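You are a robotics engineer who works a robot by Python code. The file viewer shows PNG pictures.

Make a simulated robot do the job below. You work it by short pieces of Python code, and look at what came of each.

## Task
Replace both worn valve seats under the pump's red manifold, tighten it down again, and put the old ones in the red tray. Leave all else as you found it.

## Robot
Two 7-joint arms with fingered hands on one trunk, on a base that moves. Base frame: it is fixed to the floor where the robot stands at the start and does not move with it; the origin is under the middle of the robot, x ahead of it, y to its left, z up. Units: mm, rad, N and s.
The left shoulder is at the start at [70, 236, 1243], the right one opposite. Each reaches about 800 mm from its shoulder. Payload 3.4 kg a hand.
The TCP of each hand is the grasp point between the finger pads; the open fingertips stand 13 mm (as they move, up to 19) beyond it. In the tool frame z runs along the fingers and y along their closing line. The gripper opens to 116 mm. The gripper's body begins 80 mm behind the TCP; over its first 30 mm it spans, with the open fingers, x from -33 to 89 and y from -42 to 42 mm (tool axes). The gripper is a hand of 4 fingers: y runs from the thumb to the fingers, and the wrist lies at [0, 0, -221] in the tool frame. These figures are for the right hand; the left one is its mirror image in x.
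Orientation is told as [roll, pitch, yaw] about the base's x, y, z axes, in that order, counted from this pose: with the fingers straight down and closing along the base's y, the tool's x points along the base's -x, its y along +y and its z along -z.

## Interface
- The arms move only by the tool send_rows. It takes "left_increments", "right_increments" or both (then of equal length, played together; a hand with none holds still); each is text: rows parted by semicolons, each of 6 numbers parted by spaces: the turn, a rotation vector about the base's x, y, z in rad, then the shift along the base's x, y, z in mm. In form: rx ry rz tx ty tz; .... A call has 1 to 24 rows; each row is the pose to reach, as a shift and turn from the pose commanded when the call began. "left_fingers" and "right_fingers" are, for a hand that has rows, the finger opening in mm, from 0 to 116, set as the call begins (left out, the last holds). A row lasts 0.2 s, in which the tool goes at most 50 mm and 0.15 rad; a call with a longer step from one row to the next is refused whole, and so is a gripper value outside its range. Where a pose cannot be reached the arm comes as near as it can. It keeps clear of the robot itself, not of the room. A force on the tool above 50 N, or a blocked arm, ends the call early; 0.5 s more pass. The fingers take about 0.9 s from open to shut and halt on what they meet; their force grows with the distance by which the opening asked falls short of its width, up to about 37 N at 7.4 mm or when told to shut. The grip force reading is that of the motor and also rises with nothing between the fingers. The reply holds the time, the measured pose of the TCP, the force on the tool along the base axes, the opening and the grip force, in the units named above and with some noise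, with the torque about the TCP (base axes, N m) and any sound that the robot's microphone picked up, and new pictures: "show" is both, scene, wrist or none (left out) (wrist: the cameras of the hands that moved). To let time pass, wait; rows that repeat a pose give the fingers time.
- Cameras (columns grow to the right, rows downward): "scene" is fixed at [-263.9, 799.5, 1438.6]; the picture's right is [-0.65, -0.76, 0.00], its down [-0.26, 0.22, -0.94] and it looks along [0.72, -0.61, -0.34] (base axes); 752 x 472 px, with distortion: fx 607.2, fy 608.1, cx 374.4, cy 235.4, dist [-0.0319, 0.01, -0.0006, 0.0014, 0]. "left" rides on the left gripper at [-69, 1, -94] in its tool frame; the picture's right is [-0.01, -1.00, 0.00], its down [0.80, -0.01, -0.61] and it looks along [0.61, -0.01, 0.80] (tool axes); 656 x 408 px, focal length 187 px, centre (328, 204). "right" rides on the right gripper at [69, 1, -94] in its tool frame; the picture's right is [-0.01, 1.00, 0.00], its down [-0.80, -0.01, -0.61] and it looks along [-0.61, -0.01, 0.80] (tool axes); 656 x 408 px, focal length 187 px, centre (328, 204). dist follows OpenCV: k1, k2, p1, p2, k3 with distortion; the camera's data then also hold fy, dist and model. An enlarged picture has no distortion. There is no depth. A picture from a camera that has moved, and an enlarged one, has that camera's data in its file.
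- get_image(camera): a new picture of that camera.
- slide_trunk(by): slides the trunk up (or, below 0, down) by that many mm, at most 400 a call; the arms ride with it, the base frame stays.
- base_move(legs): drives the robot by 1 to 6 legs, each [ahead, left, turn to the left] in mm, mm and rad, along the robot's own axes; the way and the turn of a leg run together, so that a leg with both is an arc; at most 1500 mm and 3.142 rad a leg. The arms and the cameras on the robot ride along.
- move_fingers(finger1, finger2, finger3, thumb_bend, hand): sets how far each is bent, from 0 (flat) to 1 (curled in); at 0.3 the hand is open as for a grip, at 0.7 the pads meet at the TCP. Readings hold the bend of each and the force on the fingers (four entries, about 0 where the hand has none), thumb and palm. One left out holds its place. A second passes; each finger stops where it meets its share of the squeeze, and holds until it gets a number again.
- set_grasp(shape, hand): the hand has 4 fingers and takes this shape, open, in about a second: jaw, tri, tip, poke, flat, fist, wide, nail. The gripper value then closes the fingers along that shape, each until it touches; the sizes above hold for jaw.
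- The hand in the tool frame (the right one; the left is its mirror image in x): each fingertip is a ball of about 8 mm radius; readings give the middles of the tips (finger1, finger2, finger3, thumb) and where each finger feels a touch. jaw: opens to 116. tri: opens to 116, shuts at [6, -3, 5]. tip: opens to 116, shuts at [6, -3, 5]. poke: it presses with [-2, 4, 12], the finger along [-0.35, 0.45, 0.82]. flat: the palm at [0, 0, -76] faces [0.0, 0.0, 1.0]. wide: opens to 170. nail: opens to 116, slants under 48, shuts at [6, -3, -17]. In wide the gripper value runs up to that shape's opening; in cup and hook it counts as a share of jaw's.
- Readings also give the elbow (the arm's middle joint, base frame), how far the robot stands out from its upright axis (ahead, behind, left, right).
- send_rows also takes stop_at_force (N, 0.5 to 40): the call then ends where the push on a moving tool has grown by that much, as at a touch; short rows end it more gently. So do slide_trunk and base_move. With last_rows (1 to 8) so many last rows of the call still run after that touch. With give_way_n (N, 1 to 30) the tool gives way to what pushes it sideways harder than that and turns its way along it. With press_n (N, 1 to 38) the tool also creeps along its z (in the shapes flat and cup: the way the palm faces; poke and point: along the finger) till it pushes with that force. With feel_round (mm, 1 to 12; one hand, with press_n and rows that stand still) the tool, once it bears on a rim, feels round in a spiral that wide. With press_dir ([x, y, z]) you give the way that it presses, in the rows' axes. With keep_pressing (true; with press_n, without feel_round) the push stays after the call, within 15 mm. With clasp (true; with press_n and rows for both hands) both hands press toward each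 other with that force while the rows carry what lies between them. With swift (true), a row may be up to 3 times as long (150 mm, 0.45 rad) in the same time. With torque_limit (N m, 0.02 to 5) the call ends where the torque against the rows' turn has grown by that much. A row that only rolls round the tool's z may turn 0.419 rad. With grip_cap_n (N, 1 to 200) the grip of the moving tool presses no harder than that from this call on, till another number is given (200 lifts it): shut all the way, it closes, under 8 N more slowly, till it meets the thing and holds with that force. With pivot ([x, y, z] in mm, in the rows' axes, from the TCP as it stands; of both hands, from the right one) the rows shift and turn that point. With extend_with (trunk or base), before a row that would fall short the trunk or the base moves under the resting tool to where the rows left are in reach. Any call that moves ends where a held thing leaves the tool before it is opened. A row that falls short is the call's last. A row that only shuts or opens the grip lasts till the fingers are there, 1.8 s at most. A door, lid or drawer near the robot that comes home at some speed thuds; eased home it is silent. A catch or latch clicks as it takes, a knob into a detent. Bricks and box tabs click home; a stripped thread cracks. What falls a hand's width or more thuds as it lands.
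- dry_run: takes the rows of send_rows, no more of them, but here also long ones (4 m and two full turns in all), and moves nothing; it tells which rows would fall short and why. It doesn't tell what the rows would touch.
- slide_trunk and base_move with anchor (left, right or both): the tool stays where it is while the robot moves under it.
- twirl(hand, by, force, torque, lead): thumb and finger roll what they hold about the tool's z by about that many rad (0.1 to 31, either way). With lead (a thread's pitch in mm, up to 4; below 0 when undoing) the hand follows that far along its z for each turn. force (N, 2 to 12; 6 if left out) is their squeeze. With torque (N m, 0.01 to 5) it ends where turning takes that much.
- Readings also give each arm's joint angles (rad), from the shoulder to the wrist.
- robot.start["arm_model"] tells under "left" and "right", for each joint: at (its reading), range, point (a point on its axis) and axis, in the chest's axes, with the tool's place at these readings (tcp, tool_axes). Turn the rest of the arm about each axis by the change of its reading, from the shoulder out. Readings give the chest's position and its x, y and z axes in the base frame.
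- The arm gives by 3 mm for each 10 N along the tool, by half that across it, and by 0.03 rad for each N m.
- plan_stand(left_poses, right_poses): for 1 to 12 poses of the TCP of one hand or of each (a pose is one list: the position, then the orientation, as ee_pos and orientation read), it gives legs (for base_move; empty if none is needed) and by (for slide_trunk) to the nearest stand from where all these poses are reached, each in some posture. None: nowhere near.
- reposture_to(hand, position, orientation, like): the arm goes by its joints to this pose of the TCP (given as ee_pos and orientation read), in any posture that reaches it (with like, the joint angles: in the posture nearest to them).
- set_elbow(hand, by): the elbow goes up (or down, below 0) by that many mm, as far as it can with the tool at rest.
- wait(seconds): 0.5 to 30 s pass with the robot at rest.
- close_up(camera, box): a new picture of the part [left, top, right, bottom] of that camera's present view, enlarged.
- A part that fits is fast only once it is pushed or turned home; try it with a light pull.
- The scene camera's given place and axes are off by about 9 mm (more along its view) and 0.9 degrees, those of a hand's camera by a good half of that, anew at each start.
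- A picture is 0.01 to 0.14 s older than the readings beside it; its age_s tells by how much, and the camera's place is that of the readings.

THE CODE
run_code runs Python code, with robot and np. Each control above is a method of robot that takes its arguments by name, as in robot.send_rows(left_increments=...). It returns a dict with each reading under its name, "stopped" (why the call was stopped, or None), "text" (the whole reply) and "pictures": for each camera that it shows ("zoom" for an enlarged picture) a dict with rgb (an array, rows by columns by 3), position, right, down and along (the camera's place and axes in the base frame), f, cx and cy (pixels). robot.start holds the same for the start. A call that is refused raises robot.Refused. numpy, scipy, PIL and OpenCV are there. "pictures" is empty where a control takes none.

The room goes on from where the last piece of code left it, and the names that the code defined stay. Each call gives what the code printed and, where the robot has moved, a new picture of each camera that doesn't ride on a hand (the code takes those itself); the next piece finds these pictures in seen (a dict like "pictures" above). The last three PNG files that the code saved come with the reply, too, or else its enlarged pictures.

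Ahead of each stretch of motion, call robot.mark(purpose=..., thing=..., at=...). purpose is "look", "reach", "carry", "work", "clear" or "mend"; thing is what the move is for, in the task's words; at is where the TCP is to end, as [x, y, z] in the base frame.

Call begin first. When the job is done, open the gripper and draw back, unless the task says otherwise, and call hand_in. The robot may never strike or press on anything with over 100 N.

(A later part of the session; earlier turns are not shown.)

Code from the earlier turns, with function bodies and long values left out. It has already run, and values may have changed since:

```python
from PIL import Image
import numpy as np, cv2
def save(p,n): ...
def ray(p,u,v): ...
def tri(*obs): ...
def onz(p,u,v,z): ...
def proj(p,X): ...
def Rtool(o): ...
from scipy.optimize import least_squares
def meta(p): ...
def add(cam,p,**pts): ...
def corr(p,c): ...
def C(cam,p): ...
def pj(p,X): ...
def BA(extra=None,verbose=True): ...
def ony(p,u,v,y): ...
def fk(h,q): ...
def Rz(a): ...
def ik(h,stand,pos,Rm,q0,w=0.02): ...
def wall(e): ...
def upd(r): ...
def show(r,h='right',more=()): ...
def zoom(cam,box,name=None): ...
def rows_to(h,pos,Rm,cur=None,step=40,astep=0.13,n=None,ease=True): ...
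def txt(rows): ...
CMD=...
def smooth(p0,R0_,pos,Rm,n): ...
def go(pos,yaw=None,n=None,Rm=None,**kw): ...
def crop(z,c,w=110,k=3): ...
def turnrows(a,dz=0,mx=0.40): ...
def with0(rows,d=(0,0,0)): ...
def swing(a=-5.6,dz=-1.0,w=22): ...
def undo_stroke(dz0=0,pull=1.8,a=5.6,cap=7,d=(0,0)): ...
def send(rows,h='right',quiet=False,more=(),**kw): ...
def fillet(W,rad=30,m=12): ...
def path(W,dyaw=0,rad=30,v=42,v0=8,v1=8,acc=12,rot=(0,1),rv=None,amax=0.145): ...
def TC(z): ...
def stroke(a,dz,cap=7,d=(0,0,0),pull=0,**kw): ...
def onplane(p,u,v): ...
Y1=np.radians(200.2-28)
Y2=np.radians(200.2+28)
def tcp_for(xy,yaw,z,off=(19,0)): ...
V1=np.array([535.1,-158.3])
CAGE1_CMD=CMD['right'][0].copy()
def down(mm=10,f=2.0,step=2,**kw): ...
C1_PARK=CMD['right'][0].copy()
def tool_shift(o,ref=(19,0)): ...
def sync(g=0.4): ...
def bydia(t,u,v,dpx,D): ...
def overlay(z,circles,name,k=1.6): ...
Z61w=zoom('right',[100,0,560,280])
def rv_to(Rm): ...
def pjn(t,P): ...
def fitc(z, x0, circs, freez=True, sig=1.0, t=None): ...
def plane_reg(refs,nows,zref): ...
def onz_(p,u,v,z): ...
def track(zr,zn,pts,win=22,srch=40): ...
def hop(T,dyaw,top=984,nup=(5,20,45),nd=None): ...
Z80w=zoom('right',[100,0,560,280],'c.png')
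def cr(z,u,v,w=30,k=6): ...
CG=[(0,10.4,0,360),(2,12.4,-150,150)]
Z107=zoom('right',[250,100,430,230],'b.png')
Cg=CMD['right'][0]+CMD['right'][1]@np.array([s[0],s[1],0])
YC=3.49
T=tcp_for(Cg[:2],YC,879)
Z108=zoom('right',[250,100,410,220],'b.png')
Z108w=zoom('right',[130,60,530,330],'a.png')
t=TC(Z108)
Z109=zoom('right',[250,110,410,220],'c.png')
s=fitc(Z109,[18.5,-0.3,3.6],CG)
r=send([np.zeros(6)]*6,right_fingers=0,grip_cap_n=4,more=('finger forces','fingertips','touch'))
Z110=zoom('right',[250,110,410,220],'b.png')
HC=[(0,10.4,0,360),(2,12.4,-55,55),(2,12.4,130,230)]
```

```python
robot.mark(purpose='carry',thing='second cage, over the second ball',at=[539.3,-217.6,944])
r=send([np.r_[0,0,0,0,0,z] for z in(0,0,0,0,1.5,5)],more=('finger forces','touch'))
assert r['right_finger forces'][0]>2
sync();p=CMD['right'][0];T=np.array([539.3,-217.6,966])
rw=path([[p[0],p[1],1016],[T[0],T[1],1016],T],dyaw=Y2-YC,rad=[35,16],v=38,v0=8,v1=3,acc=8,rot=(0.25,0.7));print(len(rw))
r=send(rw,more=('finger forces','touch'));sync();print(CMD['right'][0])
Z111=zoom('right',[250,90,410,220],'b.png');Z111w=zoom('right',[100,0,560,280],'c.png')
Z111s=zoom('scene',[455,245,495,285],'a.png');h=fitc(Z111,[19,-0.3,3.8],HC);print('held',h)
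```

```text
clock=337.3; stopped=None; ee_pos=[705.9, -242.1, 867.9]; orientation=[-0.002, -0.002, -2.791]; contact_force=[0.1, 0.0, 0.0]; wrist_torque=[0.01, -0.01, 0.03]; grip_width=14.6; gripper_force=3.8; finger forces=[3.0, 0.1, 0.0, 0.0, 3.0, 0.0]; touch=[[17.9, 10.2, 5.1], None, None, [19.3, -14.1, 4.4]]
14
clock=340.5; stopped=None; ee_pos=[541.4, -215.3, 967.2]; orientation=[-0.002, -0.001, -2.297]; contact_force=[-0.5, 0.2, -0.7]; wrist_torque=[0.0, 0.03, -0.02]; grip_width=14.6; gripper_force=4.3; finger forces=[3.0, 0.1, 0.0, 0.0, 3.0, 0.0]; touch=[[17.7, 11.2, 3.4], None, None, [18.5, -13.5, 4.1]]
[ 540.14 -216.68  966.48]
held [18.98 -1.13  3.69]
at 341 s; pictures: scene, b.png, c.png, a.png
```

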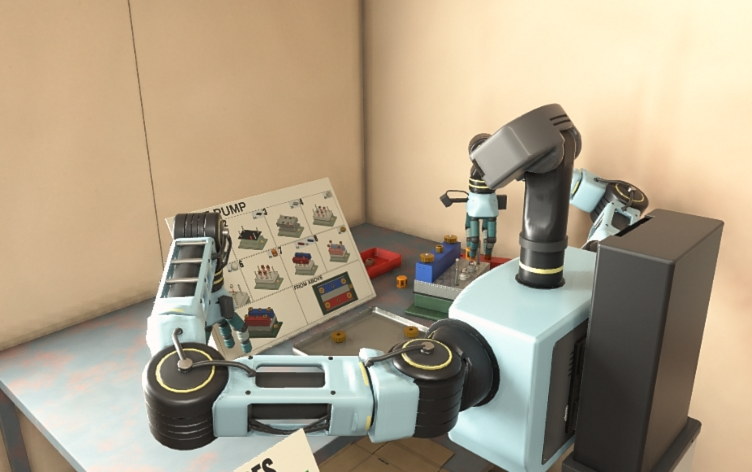

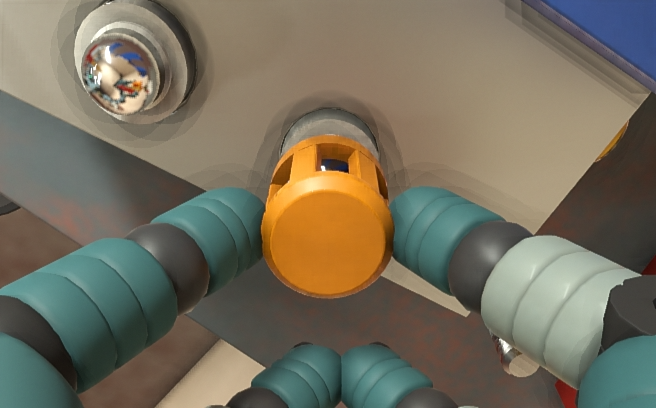

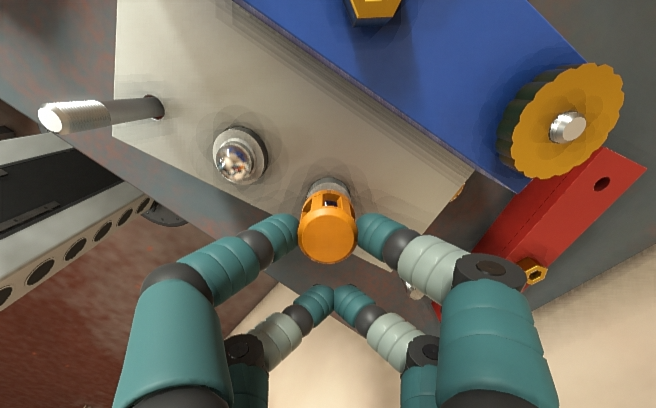

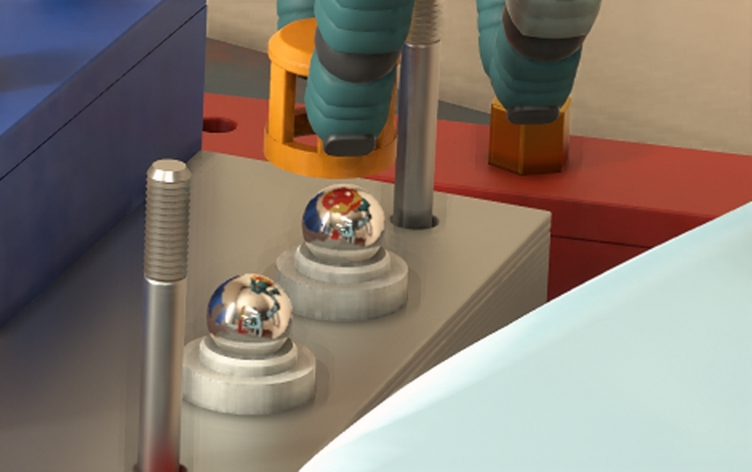

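```python
import inspect
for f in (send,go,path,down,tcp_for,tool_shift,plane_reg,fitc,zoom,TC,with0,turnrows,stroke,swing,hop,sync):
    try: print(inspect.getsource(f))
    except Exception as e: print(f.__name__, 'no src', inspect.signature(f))
print(CMD['right'])
print(CG,HC)
Z112w=zoom('right',[100,0,560,280],'Z112w')
Z112=zoom('right',[270,110,390,240],'Z112')
Z112s=zoom('scene',[455,245,495,285],'Z112s')
```

```text
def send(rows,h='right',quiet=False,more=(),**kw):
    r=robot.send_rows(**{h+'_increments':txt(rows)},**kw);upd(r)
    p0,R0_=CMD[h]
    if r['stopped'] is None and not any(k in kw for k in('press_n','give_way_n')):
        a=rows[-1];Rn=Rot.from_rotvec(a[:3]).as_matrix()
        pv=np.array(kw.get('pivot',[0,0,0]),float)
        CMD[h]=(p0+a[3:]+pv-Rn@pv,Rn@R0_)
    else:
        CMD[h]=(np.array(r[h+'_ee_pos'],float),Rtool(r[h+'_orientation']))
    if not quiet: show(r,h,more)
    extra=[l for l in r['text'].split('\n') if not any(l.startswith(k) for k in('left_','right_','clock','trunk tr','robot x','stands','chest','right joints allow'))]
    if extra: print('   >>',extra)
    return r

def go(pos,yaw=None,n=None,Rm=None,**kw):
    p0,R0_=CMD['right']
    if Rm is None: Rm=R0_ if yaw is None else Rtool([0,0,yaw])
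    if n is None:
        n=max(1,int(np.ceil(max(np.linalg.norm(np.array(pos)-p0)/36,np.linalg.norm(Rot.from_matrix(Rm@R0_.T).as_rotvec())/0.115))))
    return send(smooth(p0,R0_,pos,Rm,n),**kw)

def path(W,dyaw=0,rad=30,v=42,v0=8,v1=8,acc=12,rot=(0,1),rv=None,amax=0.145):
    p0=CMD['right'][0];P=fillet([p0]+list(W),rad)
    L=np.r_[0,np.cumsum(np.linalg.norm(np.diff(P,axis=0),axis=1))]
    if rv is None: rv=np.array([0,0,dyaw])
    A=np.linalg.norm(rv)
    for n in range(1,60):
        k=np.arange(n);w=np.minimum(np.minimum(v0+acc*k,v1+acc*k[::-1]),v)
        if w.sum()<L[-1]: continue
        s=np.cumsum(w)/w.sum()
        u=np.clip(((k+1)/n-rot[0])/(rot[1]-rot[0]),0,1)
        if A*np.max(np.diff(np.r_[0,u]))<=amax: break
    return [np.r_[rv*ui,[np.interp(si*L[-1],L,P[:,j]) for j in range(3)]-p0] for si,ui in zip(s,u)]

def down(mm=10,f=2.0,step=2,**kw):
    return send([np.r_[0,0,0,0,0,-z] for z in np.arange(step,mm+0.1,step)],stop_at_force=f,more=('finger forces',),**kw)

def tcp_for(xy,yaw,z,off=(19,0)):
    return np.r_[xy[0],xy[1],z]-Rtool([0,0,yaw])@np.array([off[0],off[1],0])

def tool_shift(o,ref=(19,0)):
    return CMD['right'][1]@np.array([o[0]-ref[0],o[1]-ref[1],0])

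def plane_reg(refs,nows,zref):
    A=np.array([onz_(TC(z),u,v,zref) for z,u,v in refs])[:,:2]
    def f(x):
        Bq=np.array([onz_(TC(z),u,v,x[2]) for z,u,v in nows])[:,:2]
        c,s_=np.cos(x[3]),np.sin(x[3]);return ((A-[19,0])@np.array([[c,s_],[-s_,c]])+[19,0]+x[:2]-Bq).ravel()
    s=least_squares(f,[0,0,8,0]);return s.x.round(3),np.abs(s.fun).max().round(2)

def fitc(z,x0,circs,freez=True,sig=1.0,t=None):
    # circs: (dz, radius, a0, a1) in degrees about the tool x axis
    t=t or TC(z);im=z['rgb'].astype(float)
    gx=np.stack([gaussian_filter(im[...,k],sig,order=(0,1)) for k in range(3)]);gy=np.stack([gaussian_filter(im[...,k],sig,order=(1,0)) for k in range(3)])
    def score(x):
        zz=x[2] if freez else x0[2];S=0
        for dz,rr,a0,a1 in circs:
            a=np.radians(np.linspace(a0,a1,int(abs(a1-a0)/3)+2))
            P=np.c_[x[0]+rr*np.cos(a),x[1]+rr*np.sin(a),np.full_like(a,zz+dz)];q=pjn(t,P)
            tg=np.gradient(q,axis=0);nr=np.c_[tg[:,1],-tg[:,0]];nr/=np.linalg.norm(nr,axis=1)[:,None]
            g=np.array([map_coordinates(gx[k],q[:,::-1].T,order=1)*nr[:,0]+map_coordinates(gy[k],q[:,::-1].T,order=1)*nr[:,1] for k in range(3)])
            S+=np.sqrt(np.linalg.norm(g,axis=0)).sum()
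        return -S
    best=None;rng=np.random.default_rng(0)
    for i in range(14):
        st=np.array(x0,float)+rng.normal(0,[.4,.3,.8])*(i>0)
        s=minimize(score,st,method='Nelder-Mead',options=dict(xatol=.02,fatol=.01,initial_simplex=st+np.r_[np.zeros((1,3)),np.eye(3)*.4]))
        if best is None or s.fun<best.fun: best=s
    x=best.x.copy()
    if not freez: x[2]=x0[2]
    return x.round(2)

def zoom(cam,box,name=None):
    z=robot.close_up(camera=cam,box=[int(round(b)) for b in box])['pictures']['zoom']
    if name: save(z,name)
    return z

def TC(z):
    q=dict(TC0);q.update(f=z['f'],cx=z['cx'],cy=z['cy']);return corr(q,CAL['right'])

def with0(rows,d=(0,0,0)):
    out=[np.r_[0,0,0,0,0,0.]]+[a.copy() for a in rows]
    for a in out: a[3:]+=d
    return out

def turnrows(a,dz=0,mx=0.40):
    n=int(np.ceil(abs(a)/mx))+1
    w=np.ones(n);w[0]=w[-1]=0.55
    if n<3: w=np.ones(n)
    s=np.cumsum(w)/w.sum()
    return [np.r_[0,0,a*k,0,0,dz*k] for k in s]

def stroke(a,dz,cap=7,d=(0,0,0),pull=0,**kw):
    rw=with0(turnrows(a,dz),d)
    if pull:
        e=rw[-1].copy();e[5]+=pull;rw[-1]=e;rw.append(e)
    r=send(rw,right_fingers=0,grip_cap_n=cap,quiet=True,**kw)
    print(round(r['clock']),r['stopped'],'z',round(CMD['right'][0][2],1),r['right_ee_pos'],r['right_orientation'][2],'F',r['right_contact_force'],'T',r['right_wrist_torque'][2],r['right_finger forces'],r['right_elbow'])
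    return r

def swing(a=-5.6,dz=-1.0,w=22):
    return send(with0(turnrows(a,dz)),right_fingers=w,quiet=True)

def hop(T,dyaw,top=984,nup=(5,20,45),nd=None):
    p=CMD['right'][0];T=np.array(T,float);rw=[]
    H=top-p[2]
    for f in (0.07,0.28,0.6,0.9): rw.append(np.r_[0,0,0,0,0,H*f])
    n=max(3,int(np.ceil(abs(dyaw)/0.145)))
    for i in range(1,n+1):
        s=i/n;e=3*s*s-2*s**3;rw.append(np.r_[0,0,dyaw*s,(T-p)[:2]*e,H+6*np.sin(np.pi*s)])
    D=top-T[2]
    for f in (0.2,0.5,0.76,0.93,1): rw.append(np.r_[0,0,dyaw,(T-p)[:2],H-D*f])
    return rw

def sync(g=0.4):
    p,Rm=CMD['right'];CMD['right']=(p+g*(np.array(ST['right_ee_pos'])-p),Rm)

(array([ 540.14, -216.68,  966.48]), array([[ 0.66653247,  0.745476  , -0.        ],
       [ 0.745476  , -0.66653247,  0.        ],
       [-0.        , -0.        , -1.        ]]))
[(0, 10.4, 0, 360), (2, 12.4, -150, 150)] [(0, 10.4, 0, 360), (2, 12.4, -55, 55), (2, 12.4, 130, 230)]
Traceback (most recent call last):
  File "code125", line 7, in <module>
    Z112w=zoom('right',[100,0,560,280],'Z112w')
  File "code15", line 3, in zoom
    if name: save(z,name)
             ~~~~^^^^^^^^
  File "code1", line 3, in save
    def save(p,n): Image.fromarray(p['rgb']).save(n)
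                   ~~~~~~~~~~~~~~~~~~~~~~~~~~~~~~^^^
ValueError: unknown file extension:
at 341 s; pictures: 485_zoom.png
```

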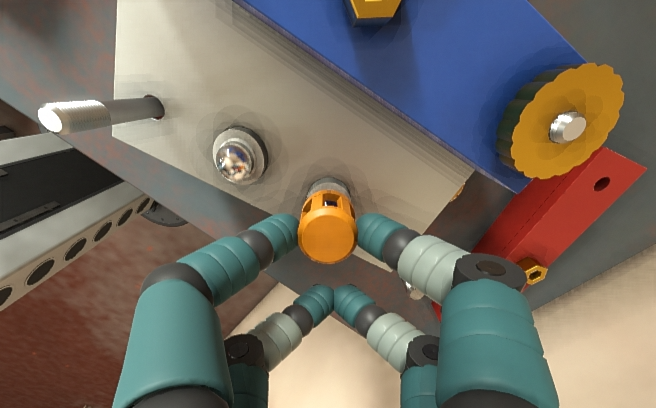

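```python
Z112w=zoom('right',[100,0,560,280],'Z112w.png')
Z112=zoom('right',[285,105,375,195],'Z112.png')
Z112s=zoom('scene',[455,245,495,285],'Z112s.png')
Image.fromarray(Z80w['rgb']).save('Z80w.png')
print(Z112w['rgb'].shape,Z112['rgb'].shape,Z112s['rgb'].shape)
```

```text
(408, 656, 3) (408, 656, 3) (472, 752, 3)
at 341 s; pictures: Z112.png, Z112s.png, Z80w.png
```

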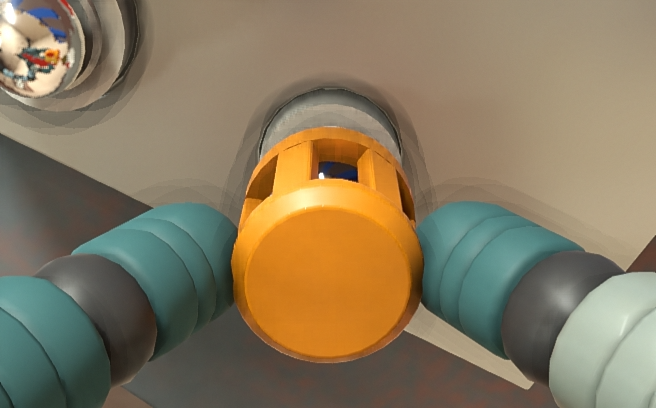

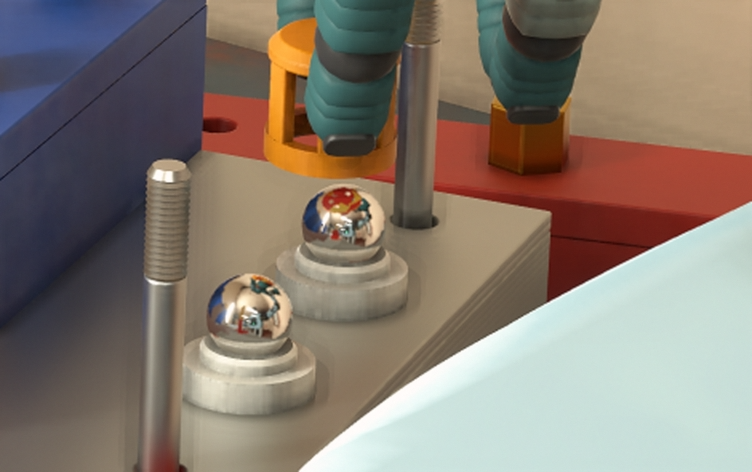

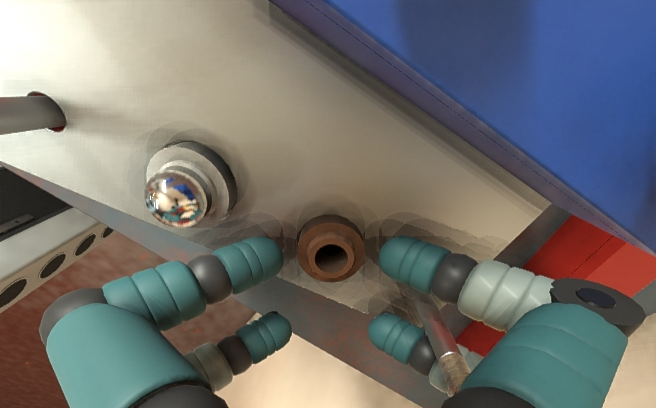

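```python
x,res=plane_reg([(Z80w,552,203),(Z80w,66,119)],[(Z112w,474,168),(Z112w,165.5,108)],-2.09);print(x,res,x[:2]+[18.5,-0.35])
t=TC(Z112)
for zz in (55,56,57,58):
    P=np.array([onz_(t,u,v,zz) for u,v in [(259,150),(270,118),(295,96),(330,87),(365,96),(390,118),(402,150)]])[:,:2]
    s=least_squares(lambda c:np.hypot(*(P-c[:2]).T)-c[2],[19,0,12.5]);print(zz,s.x.round(2),np.abs(s.fun).max().round(2))
print(fitc(Z112,[19,-1,3.7],HC))
P=np.array([onz_(t,u,v,28.2) for u,v in [(250,180),(262,156),(290,135),(330,126),(370,135),(398,158),(410,185)]])[:,:2]
s=least_squares(lambda c:np.hypot(*(P-c[:2]).T)-c[2],[19,0,12.5]);print('bottom',s.x.round(2),np.abs(s.fun).max().round(2))
s=least_squares(lambda c:np.hypot(*(P-c[:2]).T)-12.4,[19,0]);print('bottom',s.x.round(2),np.abs(s.fun).max().round(2))
```

```text
[-1.515 -0.184 57.233  0.011] 0.0 [16.985 -0.534]
55 [16.93 -0.32 12.64] 0.12
56 [16.58 -0.31 12.72] 0.12
57 [16.24 -0.3  12.81] 0.12
58 [15.9  -0.29 12.89] 0.12
[19.11 -1.09  3.43]
bottom [18.86 -0.66 12.53] 0.14
bottom [19.02 -0.66] 0.16
at 341 s; pictures: none, as the robot has not moved
```

```python
robot.mark(purpose='carry',thing='ball cage 2',at=[538.9,-218.6,944])
d=tool_shift((16.8,-0.4),(19.0,-0.9));print(d)
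send([np.r_[0,0,0,d[:2]*0.6,-0.7],np.r_[0,0,0,d[:2]*0.9,-2.0],np.r_[0,0,0,d[:2]*0.9,-3.0]],more=('finger forces',))
Z113=zoom('right',[285,105,375,195],'Z113.png')
Z113s=zoom('scene',[455,245,495,285],'Z113s.png')
```

```text
[-1.09363343 -1.97331343  0.        ]
clock=341.5; stopped=None; ee_pos=[538.5, -218.9, 964.0]; orientation=[-0.002, -0.001, -2.297]; contact_force=[0.5, -0.6, 0.6]; wrist_torque=[-0.01, -0.01, -0.01]; grip_width=14.6; gripper_force=4.4; finger forces=[3.0, 0.0, 0.1, 0.0, 3.0, 0.1]
at 341 s; pictures: scene, Z113.png, Z113s.png
```

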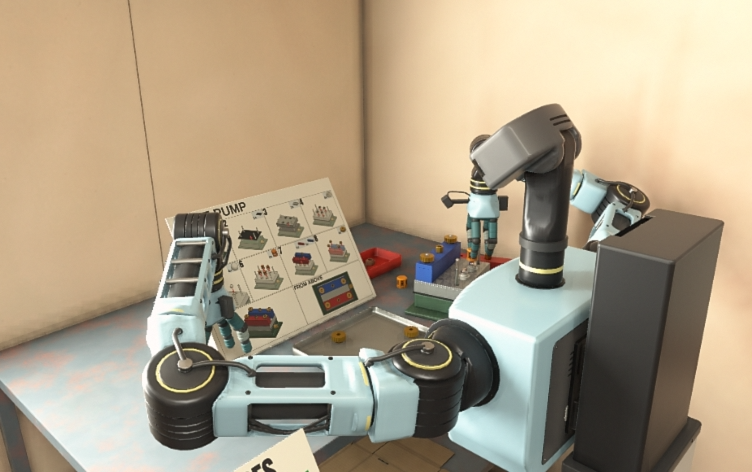

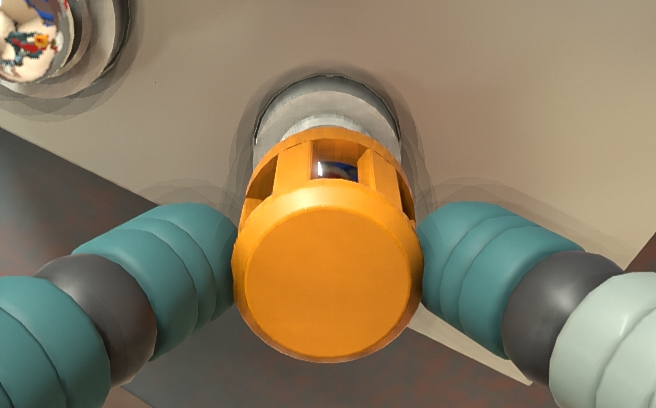

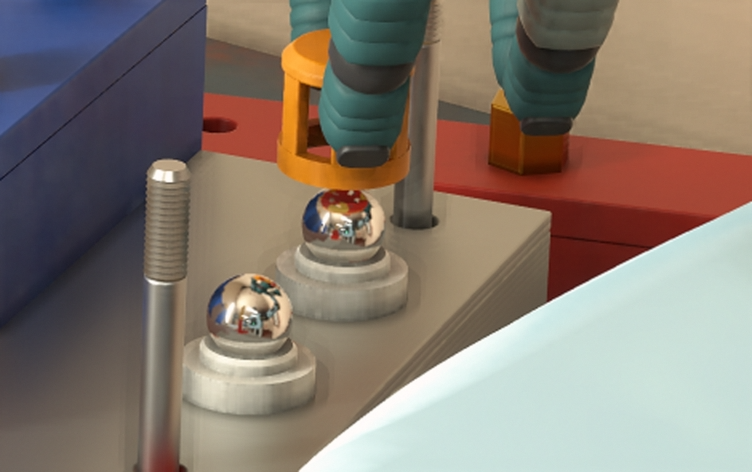

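```python
r=send([np.r_[0,0,0,0,0,-z] for z in (3,7,11,14,16,17.5,19,20)],stop_at_force=2.5,more=('finger forces',))
Z114=zoom('right',[285,105,375,195],'Z114.png')
Z114s=zoom('scene',[455,245,495,285],'Z114s.png')
```

```text
clock=343.9; stopped=stopped in row 8 (right hand): the force on the tool changed by as much as was asked; the commanded pose now lies on the row's line, as far along as the tool got; ee_pos=[538.1, -218.5, 943.5]; orientation=[-0.002, -0.001, -2.297]; contact_force=[0.5, 0.6, 1.0]; wrist_torque=[-0.01, -0.02, 0.01]; grip_width=14.6; gripper_force=3.9; finger forces=[3.4, 0.0, 0.0, 0.0, 3.5, 0.0]
   >> ["stopped in row 8 (right hand): the force on the tool changed by as much as was asked; the commanded pose now lies on the row's line, as far along as the tool got"]
at 344 s; pictures: scene, Z114.png, Z114s.png
```

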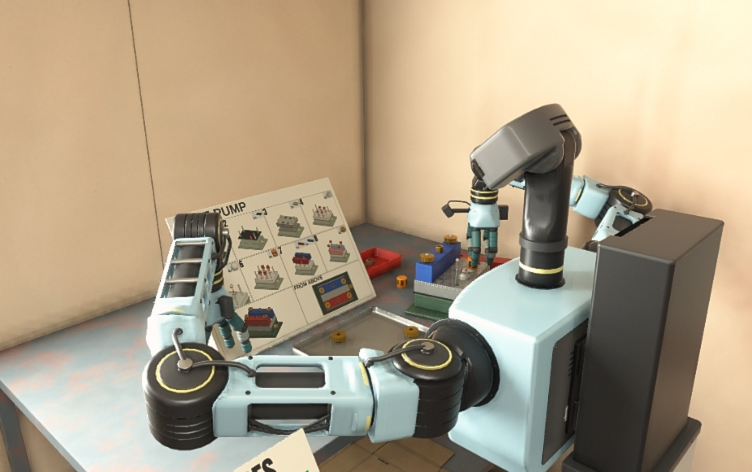

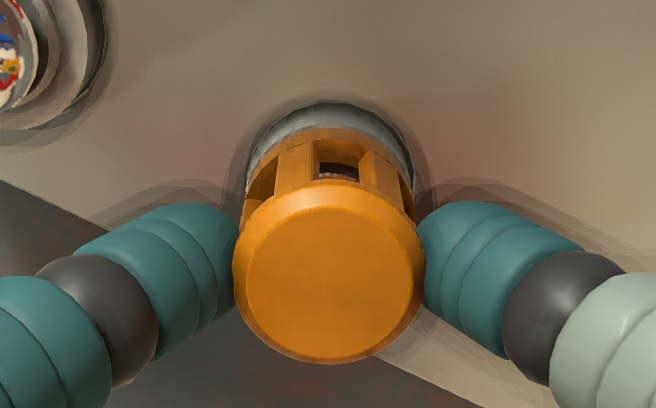

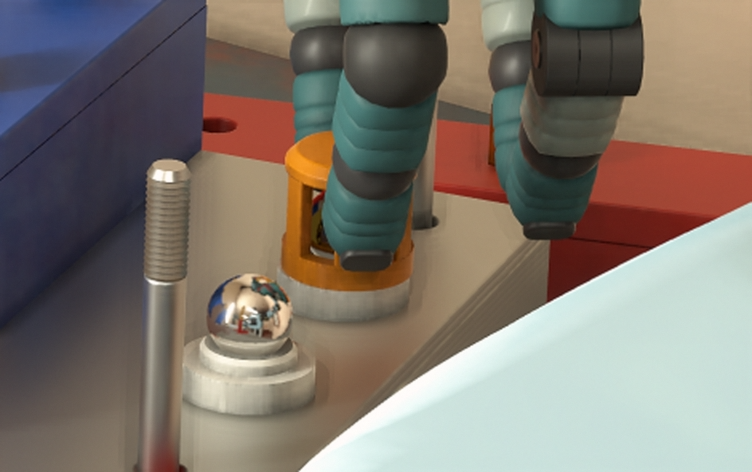

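```python
print(C1_PARK,CAGE1_CMD,Y1,Y2,CMD['right'][0])
robot.mark(purpose='clear',thing='ball cage 2',at=[538.5,-218.5,1012])
r=send([np.zeros(6),np.zeros(6),np.r_[0,0,0,0,0,2],np.r_[0,0,0,0,0,8]],right_fingers=38,more=('finger forces',))
```

```text
[ 697.8 -141.5  860.3] [ 515.67579103 -155.12140412  945.        ] 3.0054569719342354 3.98284135305106 [ 538.1 -218.5  943.5]
clock=345.9; stopped=None; ee_pos=[536.5, -218.5, 950.1]; orientation=[-0.002, -0.001, -2.297]; contact_force=[0.4, 0.3, 0.4]; wrist_torque=[0.02, 0.0, -0.03]; grip_width=37.5; gripper_force=0.0; finger forces=[0.0, 0.1, 0.0, 0.0, 0.0, 0.1]
at 346 s; pictures: scene
```

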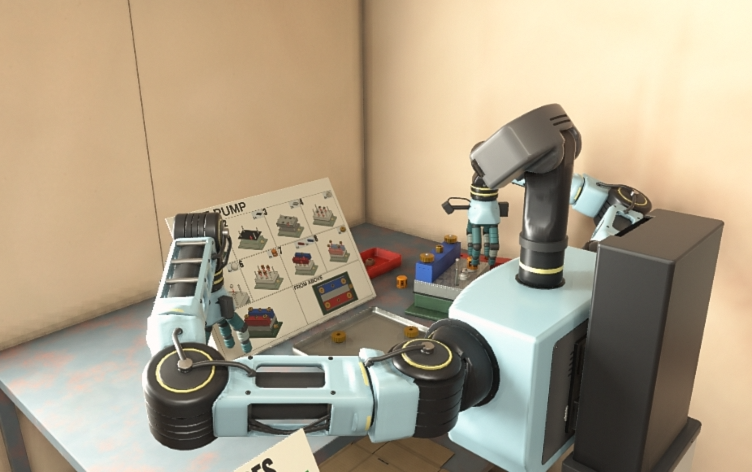

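```python
Z115=zoom('right',[270,110,390,240],'Z115.png')
p=CMD['right'][0]
robot.mark(purpose='reach',thing='ball cage 1',at=[697.8,-141.5,860.3])
W=[np.r_[p[:2],1016],np.r_[697.8,-141.5,1016],np.r_[697.8,-141.5,884]]
rw=path(W,rv=rv_to(Rtool([0,0,Y1])),rad=22,v0=14,v1=10,rot=(0.2,0.72))
print(len(rw));print(np.round([np.r_[a[2],a[3:]+p] for a in rw],2))
```

```text
14
[[  -0.    538.1  -218.5   961.92]
 [  -0.    538.1  -218.5   981.26]
 [  -0.03  541.74 -216.75 1008.72]
 [  -0.16  567.92 -204.12 1016.  ]
 [  -0.3   596.07 -190.55 1016.  ]
 [  -0.43  624.22 -176.98 1016.  ]
 [  -0.57  652.37 -163.4  1016.  ]
 [  -0.7   680.52 -149.83 1015.87]
 [  -0.84  697.73 -141.53  995.61]
 [  -0.97  697.8  -141.5   964.36]
 [  -0.98  697.8  -141.5   933.11]
 [  -0.98  697.8  -141.5   907.81]
 [  -0.98  697.8  -141.5   891.44]
 [  -0.98  697.8  -141.5   884.  ]]
at 346 s; pictures: Z115.png
```

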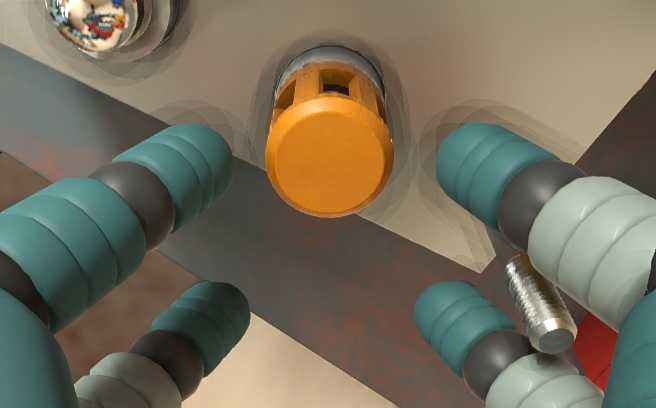

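```python
r=send(rw,more=('joints','elbow'))
Z116=zoom('right',[270,110,390,240],'Z116.png')
Z116w=zoom('right',[100,0,560,280],'Z116w.png')
```

```text
clock=349.2; stopped=None; ee_pos=[698.9, -140.8, 881.9]; orientation=[0.005, -0.005, 3.009]; contact_force=[-0.4, -0.2, 0.4]; wrist_torque=[0.0, -0.01, 0.03]; grip_width=37.6; gripper_force=0.1; joints=None; elbow=[433.5, -292.7, 1098.1]
at 349 s; pictures: scene, Z116.png, Z116w.png
```

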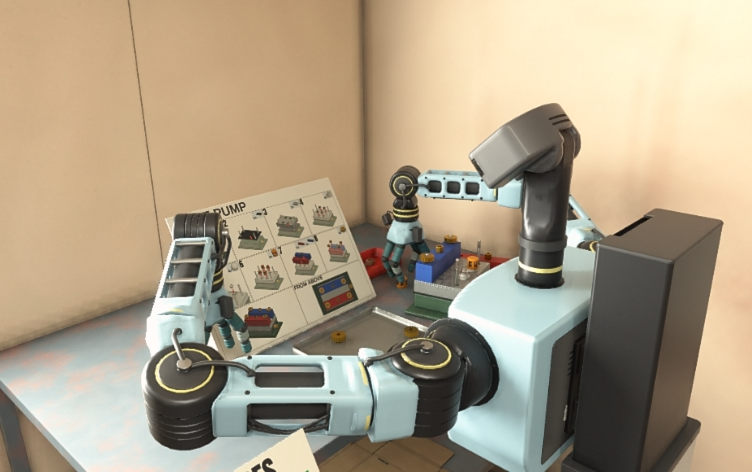

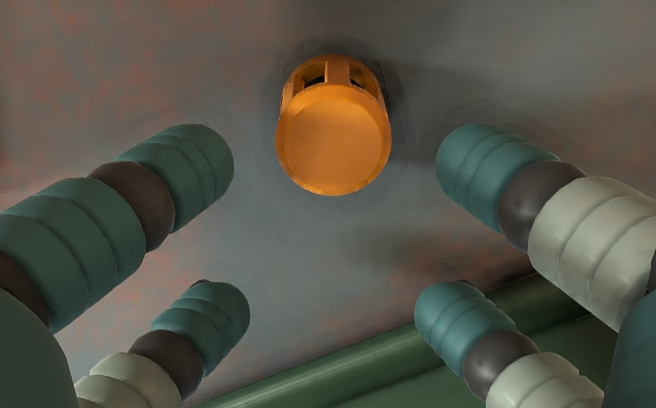

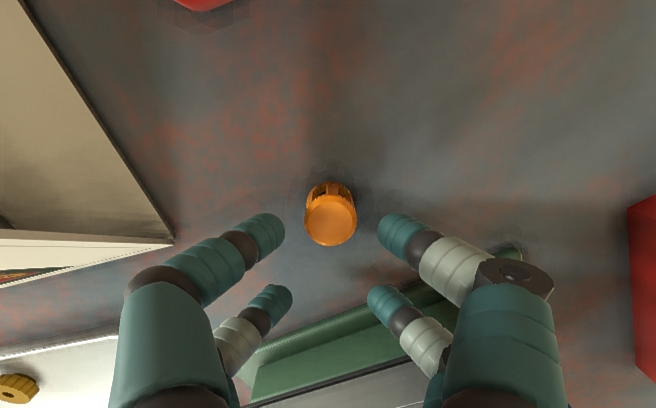

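```python
o=fitc(Z116,[17,0,25],CG);print(o)
t=TC(Z116)
for zz in (23,24,25,26):
    print(zz,fitc(Z116,[17,0,zz],CG,freez=False))
print(CMD['right'][0])
```

```text
[16.68  0.13 24.68]
23 [17.23  0.15 23.  ]
24 [16.91  0.12 24.  ]
25 [16.57  0.14 25.  ]
26 [16.19  0.14 26.  ]
[ 697.8 -141.5  884. ]
at 349 s; pictures: none, as the robot has not moved
```

```python
d=tool_shift((17.2,0.1));print(d)
r=send([np.r_[0,0,0,d[:2]*k,-z] for k,z in ((.5,4),(1,11),(1,17),(1,20.5),(1,21.5))],more=('finger forces',))
Z117=zoom('right',[270,110,390,240],'Z117.png')
print(fitc(Z117,[19,0,3.7],CG))
```

```text
[-1.79691767  0.14521325 -0.        ]
clock=350.7; stopped=None; ee_pos=[695.5, -141.7, 861.4]; orientation=[0.003, -0.003, 3.009]; contact_force=[0.5, 0.3, 0.4]; wrist_torque=[0.01, -0.03, 0.02]; grip_width=37.6; gripper_force=0.1; finger forces=[0.0, 0.0, 0.1, 0.0, 0.1, 0.0]
[20.31 -0.63  3.03]
at 351 s; pictures: scene, Z117.png
```

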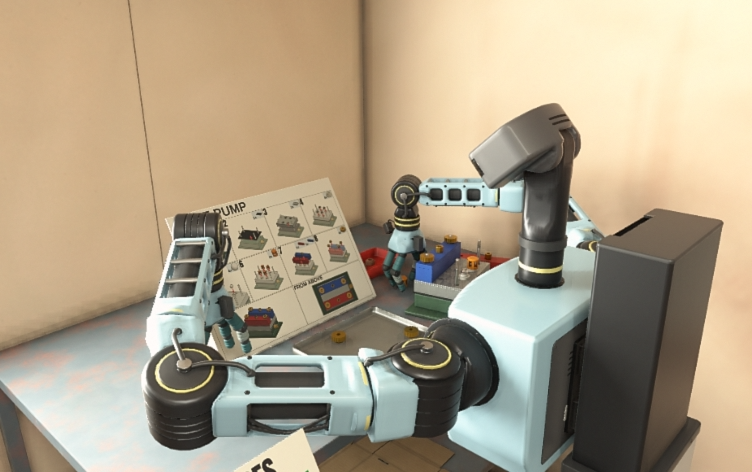

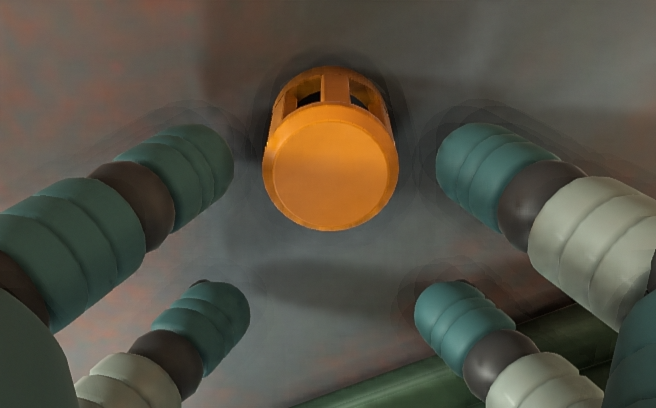

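```python
d=tool_shift((19.7,-0.3),(19,0))
r=send([np.r_[0,0,0,d[:2],0]]*9,right_fingers=0,grip_cap_n=4,more=('finger forces',))
Z118=zoom('right',[270,110,390,240],'Z118.png')
print(fitc(Z118,[19,0,3.3],HC))
```

```text
clock=353.2; stopped=None; ee_pos=[696.3, -141.4, 860.7]; orientation=[0.003, -0.003, 3.009]; contact_force=[0.2, -0.1, -0.1]; wrist_torque=[0.01, 0.01, -0.01]; grip_width=11.8; gripper_force=4.5; finger forces=[4.2, 0.0, 0.1, 0.1, 4.2, 0.0]
[20.58  0.99  2.99]
at 353 s; pictures: scene, Z118.png
```

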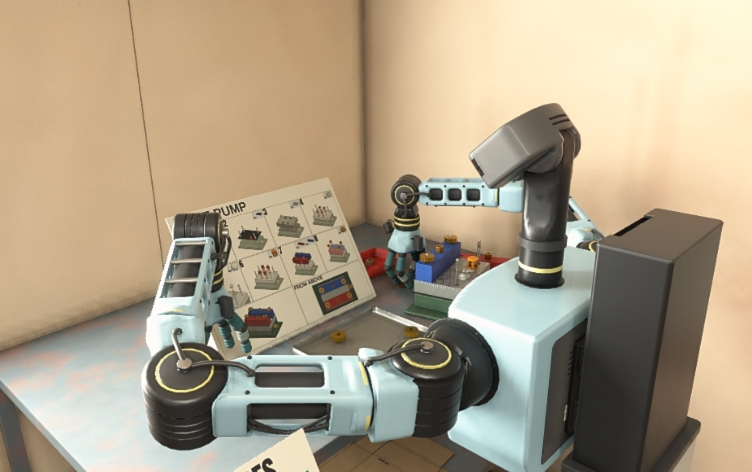

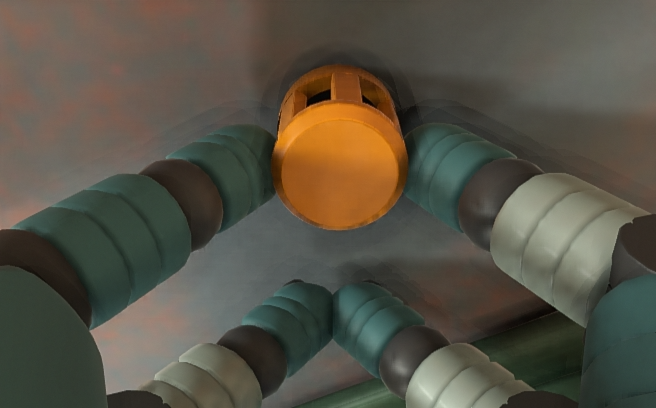

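```python
p=CMD['right'][0]
T=np.r_[CAGE1_CMD[:2],968]-tool_shift((20.6,1.0))*0.6
print(T,tcp_for(V1,Y1,968,off=(20.6,1.0)))
robot.mark(purpose='carry',thing='ball cage 1',at=[T[0],T[1],944])
W=[np.r_[p[:2],1022],np.r_[T[:2],1022],T]
rw=path(W,rad=22,v0=6,v1=6,v=40)
r=send(rw,more=('finger forces',))
Z119w=zoom('right',[100,0,560,280],'Z119w.png')
Z119=zoom('right',[285,105,375,195],'Z119.png')
Z119s=zoom('scene',[450,250,490,290],'Z119s.png')
```

```text
[ 514.80610245 -154.39666847  968.        ] [ 514.82631006 -154.51351137  968.        ]
clock=356.2; stopped=None; ee_pos=[513.1, -153.8, 969.6]; orientation=[0.005, -0.005, 3.009]; contact_force=[0.1, -0.6, -0.5]; wrist_torque=[0.02, 0.01, 0.0]; grip_width=11.8; gripper_force=4.0; finger forces=[4.3, 0.0, 0.0, 0.0, 4.1, 0.0]
at 356 s; pictures: scene, Z119w.png, Z119.png, Z119s.png
```

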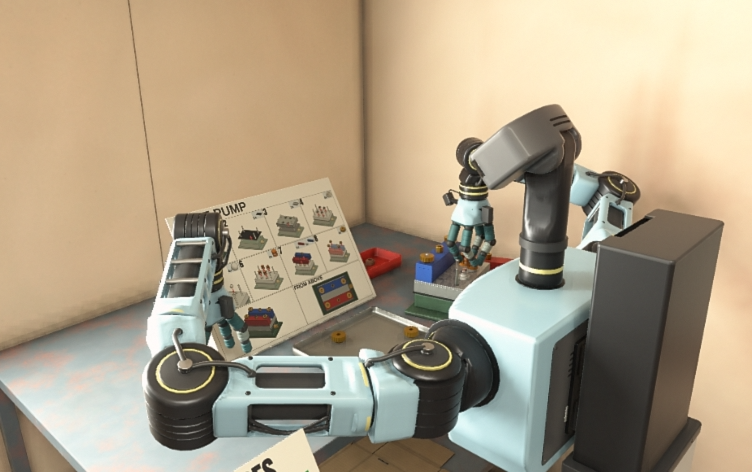

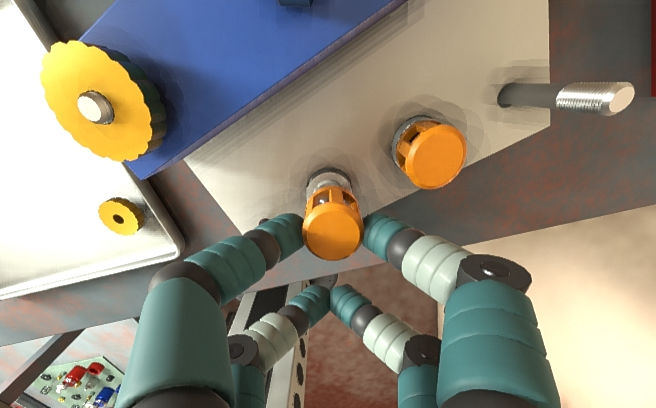

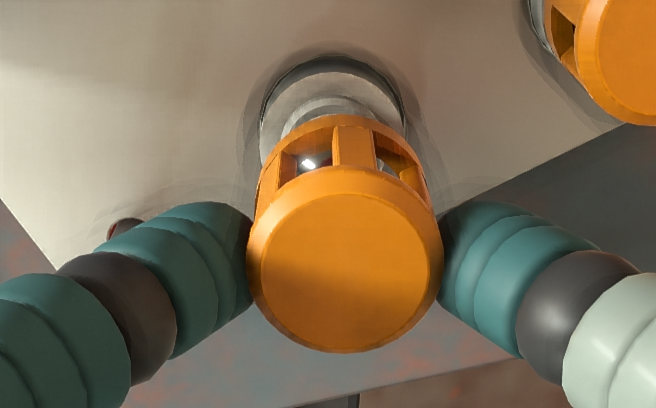

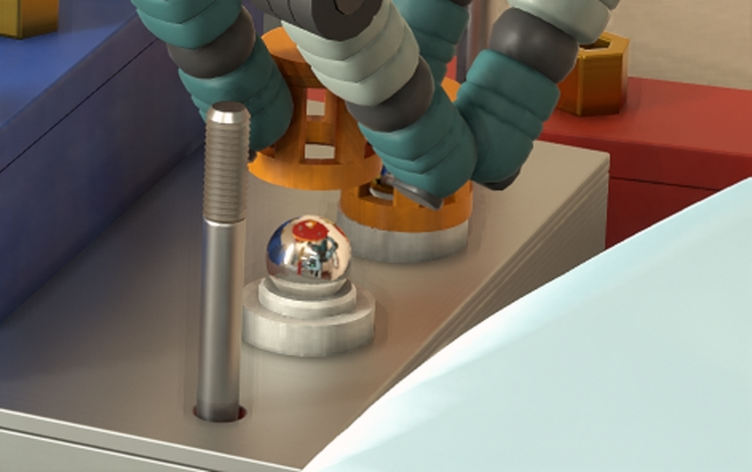

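```python
x,res=plane_reg([(Z61w,163/1.5,302/1.5),(Z61w,907/1.5,180/1.5)],[(Z119w,183,160),(Z119w,497,97)],-2.2);print(x,res,x[:2]+[19.15,0])
t=TC(Z119)
for zz in (57,58,59,60):
    P=np.array([onz_(t,u,v,zz) for u,v in [(259,125),(268,90),(297,64),(333,55),(368,64),(395,89),(406,125)]])[:,:2]
    s=least_squares(lambda c:np.hypot(*(P-c[:2]).T)-c[2],[19,0,12.5]);print(zz,s.x.round(2),np.abs(s.fun).max().round(2))
o=fitc(Z119,[20.5,1,3],HC);print(o)
P=np.array([onz_(t,u,v,o[2]+24.5) for u,v in [(262,172),(275,145),(305,122),(342,114),(380,122),(408,144),(424,175)]])[:,:2]
s=least_squares(lambda c:np.hypot(*(P-c[:2]).T)-12.4,[19,0]);print('bottom',s.x.round(2),np.abs(s.fun).max().round(2))
Image.fromarray(Z61w['rgb']).save('Z61w.png')
```

```text
[ 2.031 -0.247 59.665 -0.02 ] 0.0 [21.181 -0.247]
57 [21.24  0.02 12.86] 0.22
58 [20.93  0.03 12.94] 0.22
59 [20.62  0.04 13.03] 0.22
60 [20.31  0.05 13.12] 0.22
[20.55  0.97  3.45]
bottom [20.63  1.19] 0.12
at 356 s; pictures: Z61w.png
```

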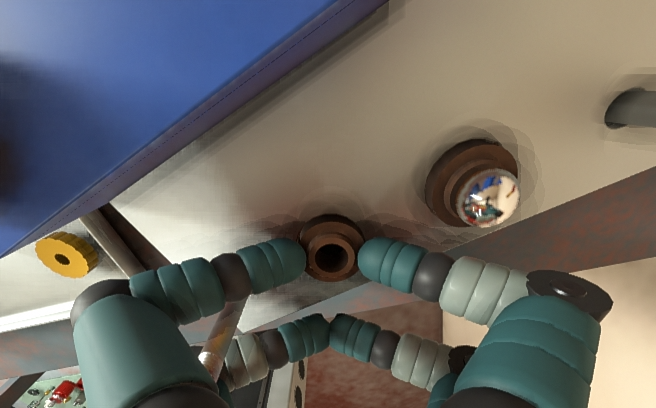

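```python
d=tool_shift((20.6,0.2),(20.6,1.1));print(d)
send([np.r_[0,0,0,d[:2]*0.7,-1.5],np.r_[0,0,0,d[:2],-3.5],np.r_[0,0,0,d[:2],-5.0]],more=('finger forces',))
Z120=zoom('right',[285,105,375,195],'Z120.png')
Z120s=zoom('scene',[450,250,490,290],'Z120s.png')
```

```text
[ 0.12214402  0.89167306 -0.        ]
clock=357.1; stopped=None; ee_pos=[514.4, -153.2, 962.4]; orientation=[0.003, -0.003, 3.009]; contact_force=[0.0, 0.3, -0.2]; wrist_torque=[0.03, -0.04, 0.0]; grip_width=11.8; gripper_force=3.9; finger forces=[4.2, 0.0, 0.1, 0.1, 4.1, 0.0]
at 357 s; pictures: scene, Z120.png, Z120s.png
```

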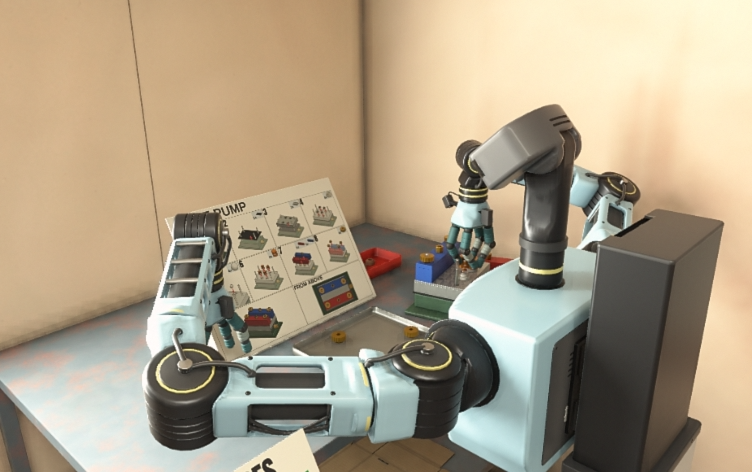

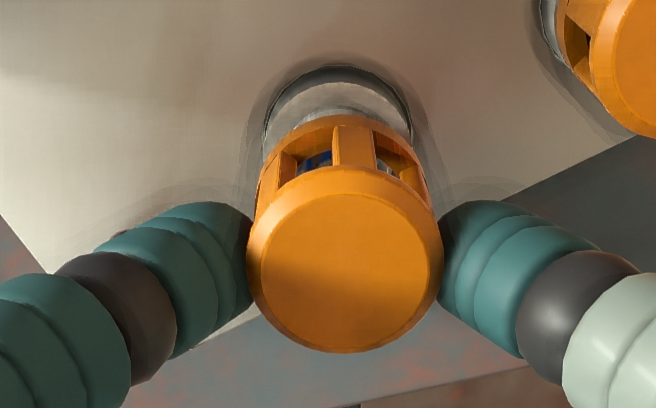

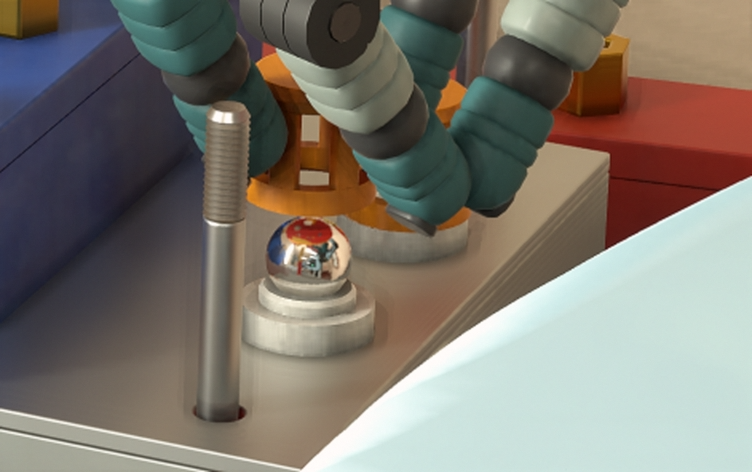

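```python
t=TC(Z120)
for zz in (51,52,53,54):
    P=np.array([onz_(t,u,v,zz) for u,v in [(262,135),(272,100),(302,72),(338,63),(375,72),(403,99),(414,136)]])[:,:2]
    s=least_squares(lambda c:np.hypot(*(P-c[:2]).T)-c[2],[19,0,12.5]);print(zz,s.x.round(2),np.abs(s.fun).max().round(2))
Z120w=zoom('right',[100,0,560,280],'Z120w.png')
t=TC(Z113)
for zz in (52,53,54):
    P=np.array([onz_(t,u,v,zz) for u,v in [(252,145),(262,110),(291,83),(327,73),(363,83),(391,110),(402,145)]])[:,:2]
    s=least_squares(lambda c:np.hypot(*(P-c[:2]).T)-c[2],[19,0,12.5]);print('v2',zz,s.x.round(2),np.abs(s.fun).max().round(2))
```

```text
51 [21.43  0.91 12.81] 0.11
52 [21.11  0.92 12.9 ] 0.11
53 [20.79  0.94 12.99] 0.11
54 [20.47  0.96 13.08] 0.11
v2 52 [19.6  -0.92 12.79] 0.07
v2 53 [19.27 -0.92 12.87] 0.07
v2 54 [18.94 -0.91 12.96] 0.07
at 357 s; pictures: Z120w.png
```

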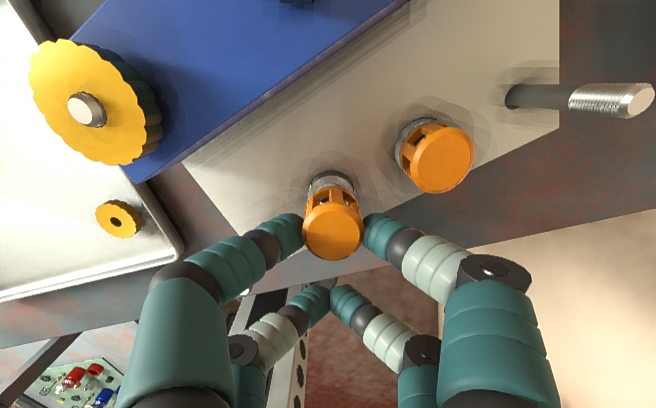

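```python
r=send([np.r_[0,0,0,0,0,-z] for z in (3,7,11,14,16,17.5,19,20)],stop_at_force=2.5,more=('finger forces',))
Z121=zoom('right',[285,105,375,195],'Z121.png')
Z121s=zoom('scene',[450,250,490,290],'Z121s.png')
```

```text
clock=359.0; stopped=None; ee_pos=[514.9, -153.5, 944.5]; orientation=[0.003, -0.003, 3.009]; contact_force=[-0.3, 0.3, 0.6]; wrist_torque=[0.03, -0.02, 0.01]; grip_width=11.8; gripper_force=4.0; finger forces=[4.0, 0.0, 0.1, 0.0, 4.2, 0.0]
at 359 s; pictures: scene, Z121.png, Z121s.png
```

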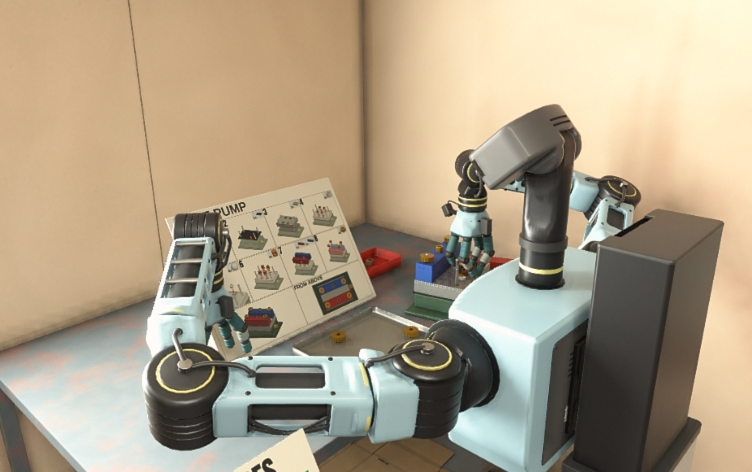

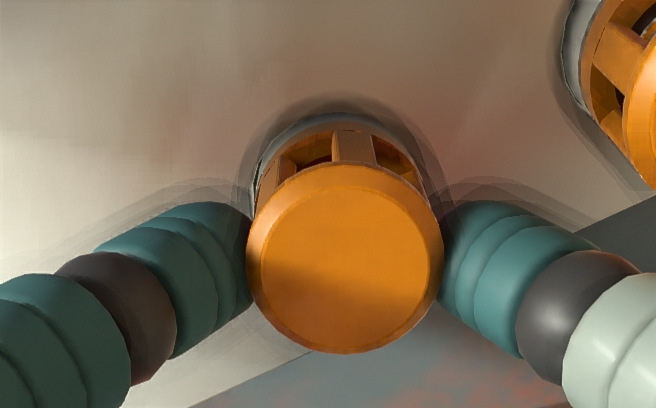

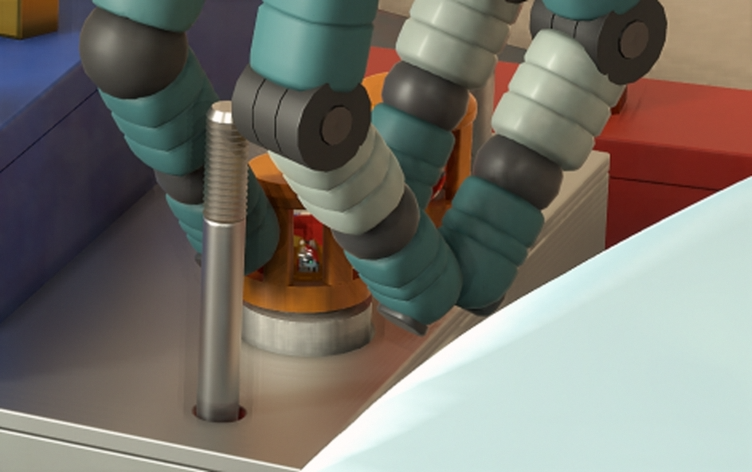

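```python
Z122s=zoom('scene',[458,264,476,283],'Z122s.png')
Z122=zoom('right',[305,120,360,160],'Z122.png')
print(fitc(Z121,[20.5,1,3],[(0,10.4,0,360)]), fitc(Z120,[20.5,1,3],[(0,10.4,0,360)]))
t=TC(Z121)
for zz in (31,32,33,34):
    P=np.array([onz_(t,u,v,zz) for u,v in [(250,185),(262,153),(295,123),(340,112),(385,122),(413,150)]])[:,:2]
    s=least_squares(lambda c:np.hypot(*(P-c[:2]).T)-c[2],[19,0,12.5]);print(zz,s.x.round(2),np.abs(s.fun).max().round(2))
```

```text
[23.53  0.36 -2.78] [21.8   0.7  -0.12]
31 [18.91  0.76 13.55] 0.17
32 [18.52  0.78 13.66] 0.17
33 [18.13  0.8  13.77] 0.17
34 [17.73  0.82 13.88] 0.17
at 359 s; pictures: Z122s.png, Z122.png
```

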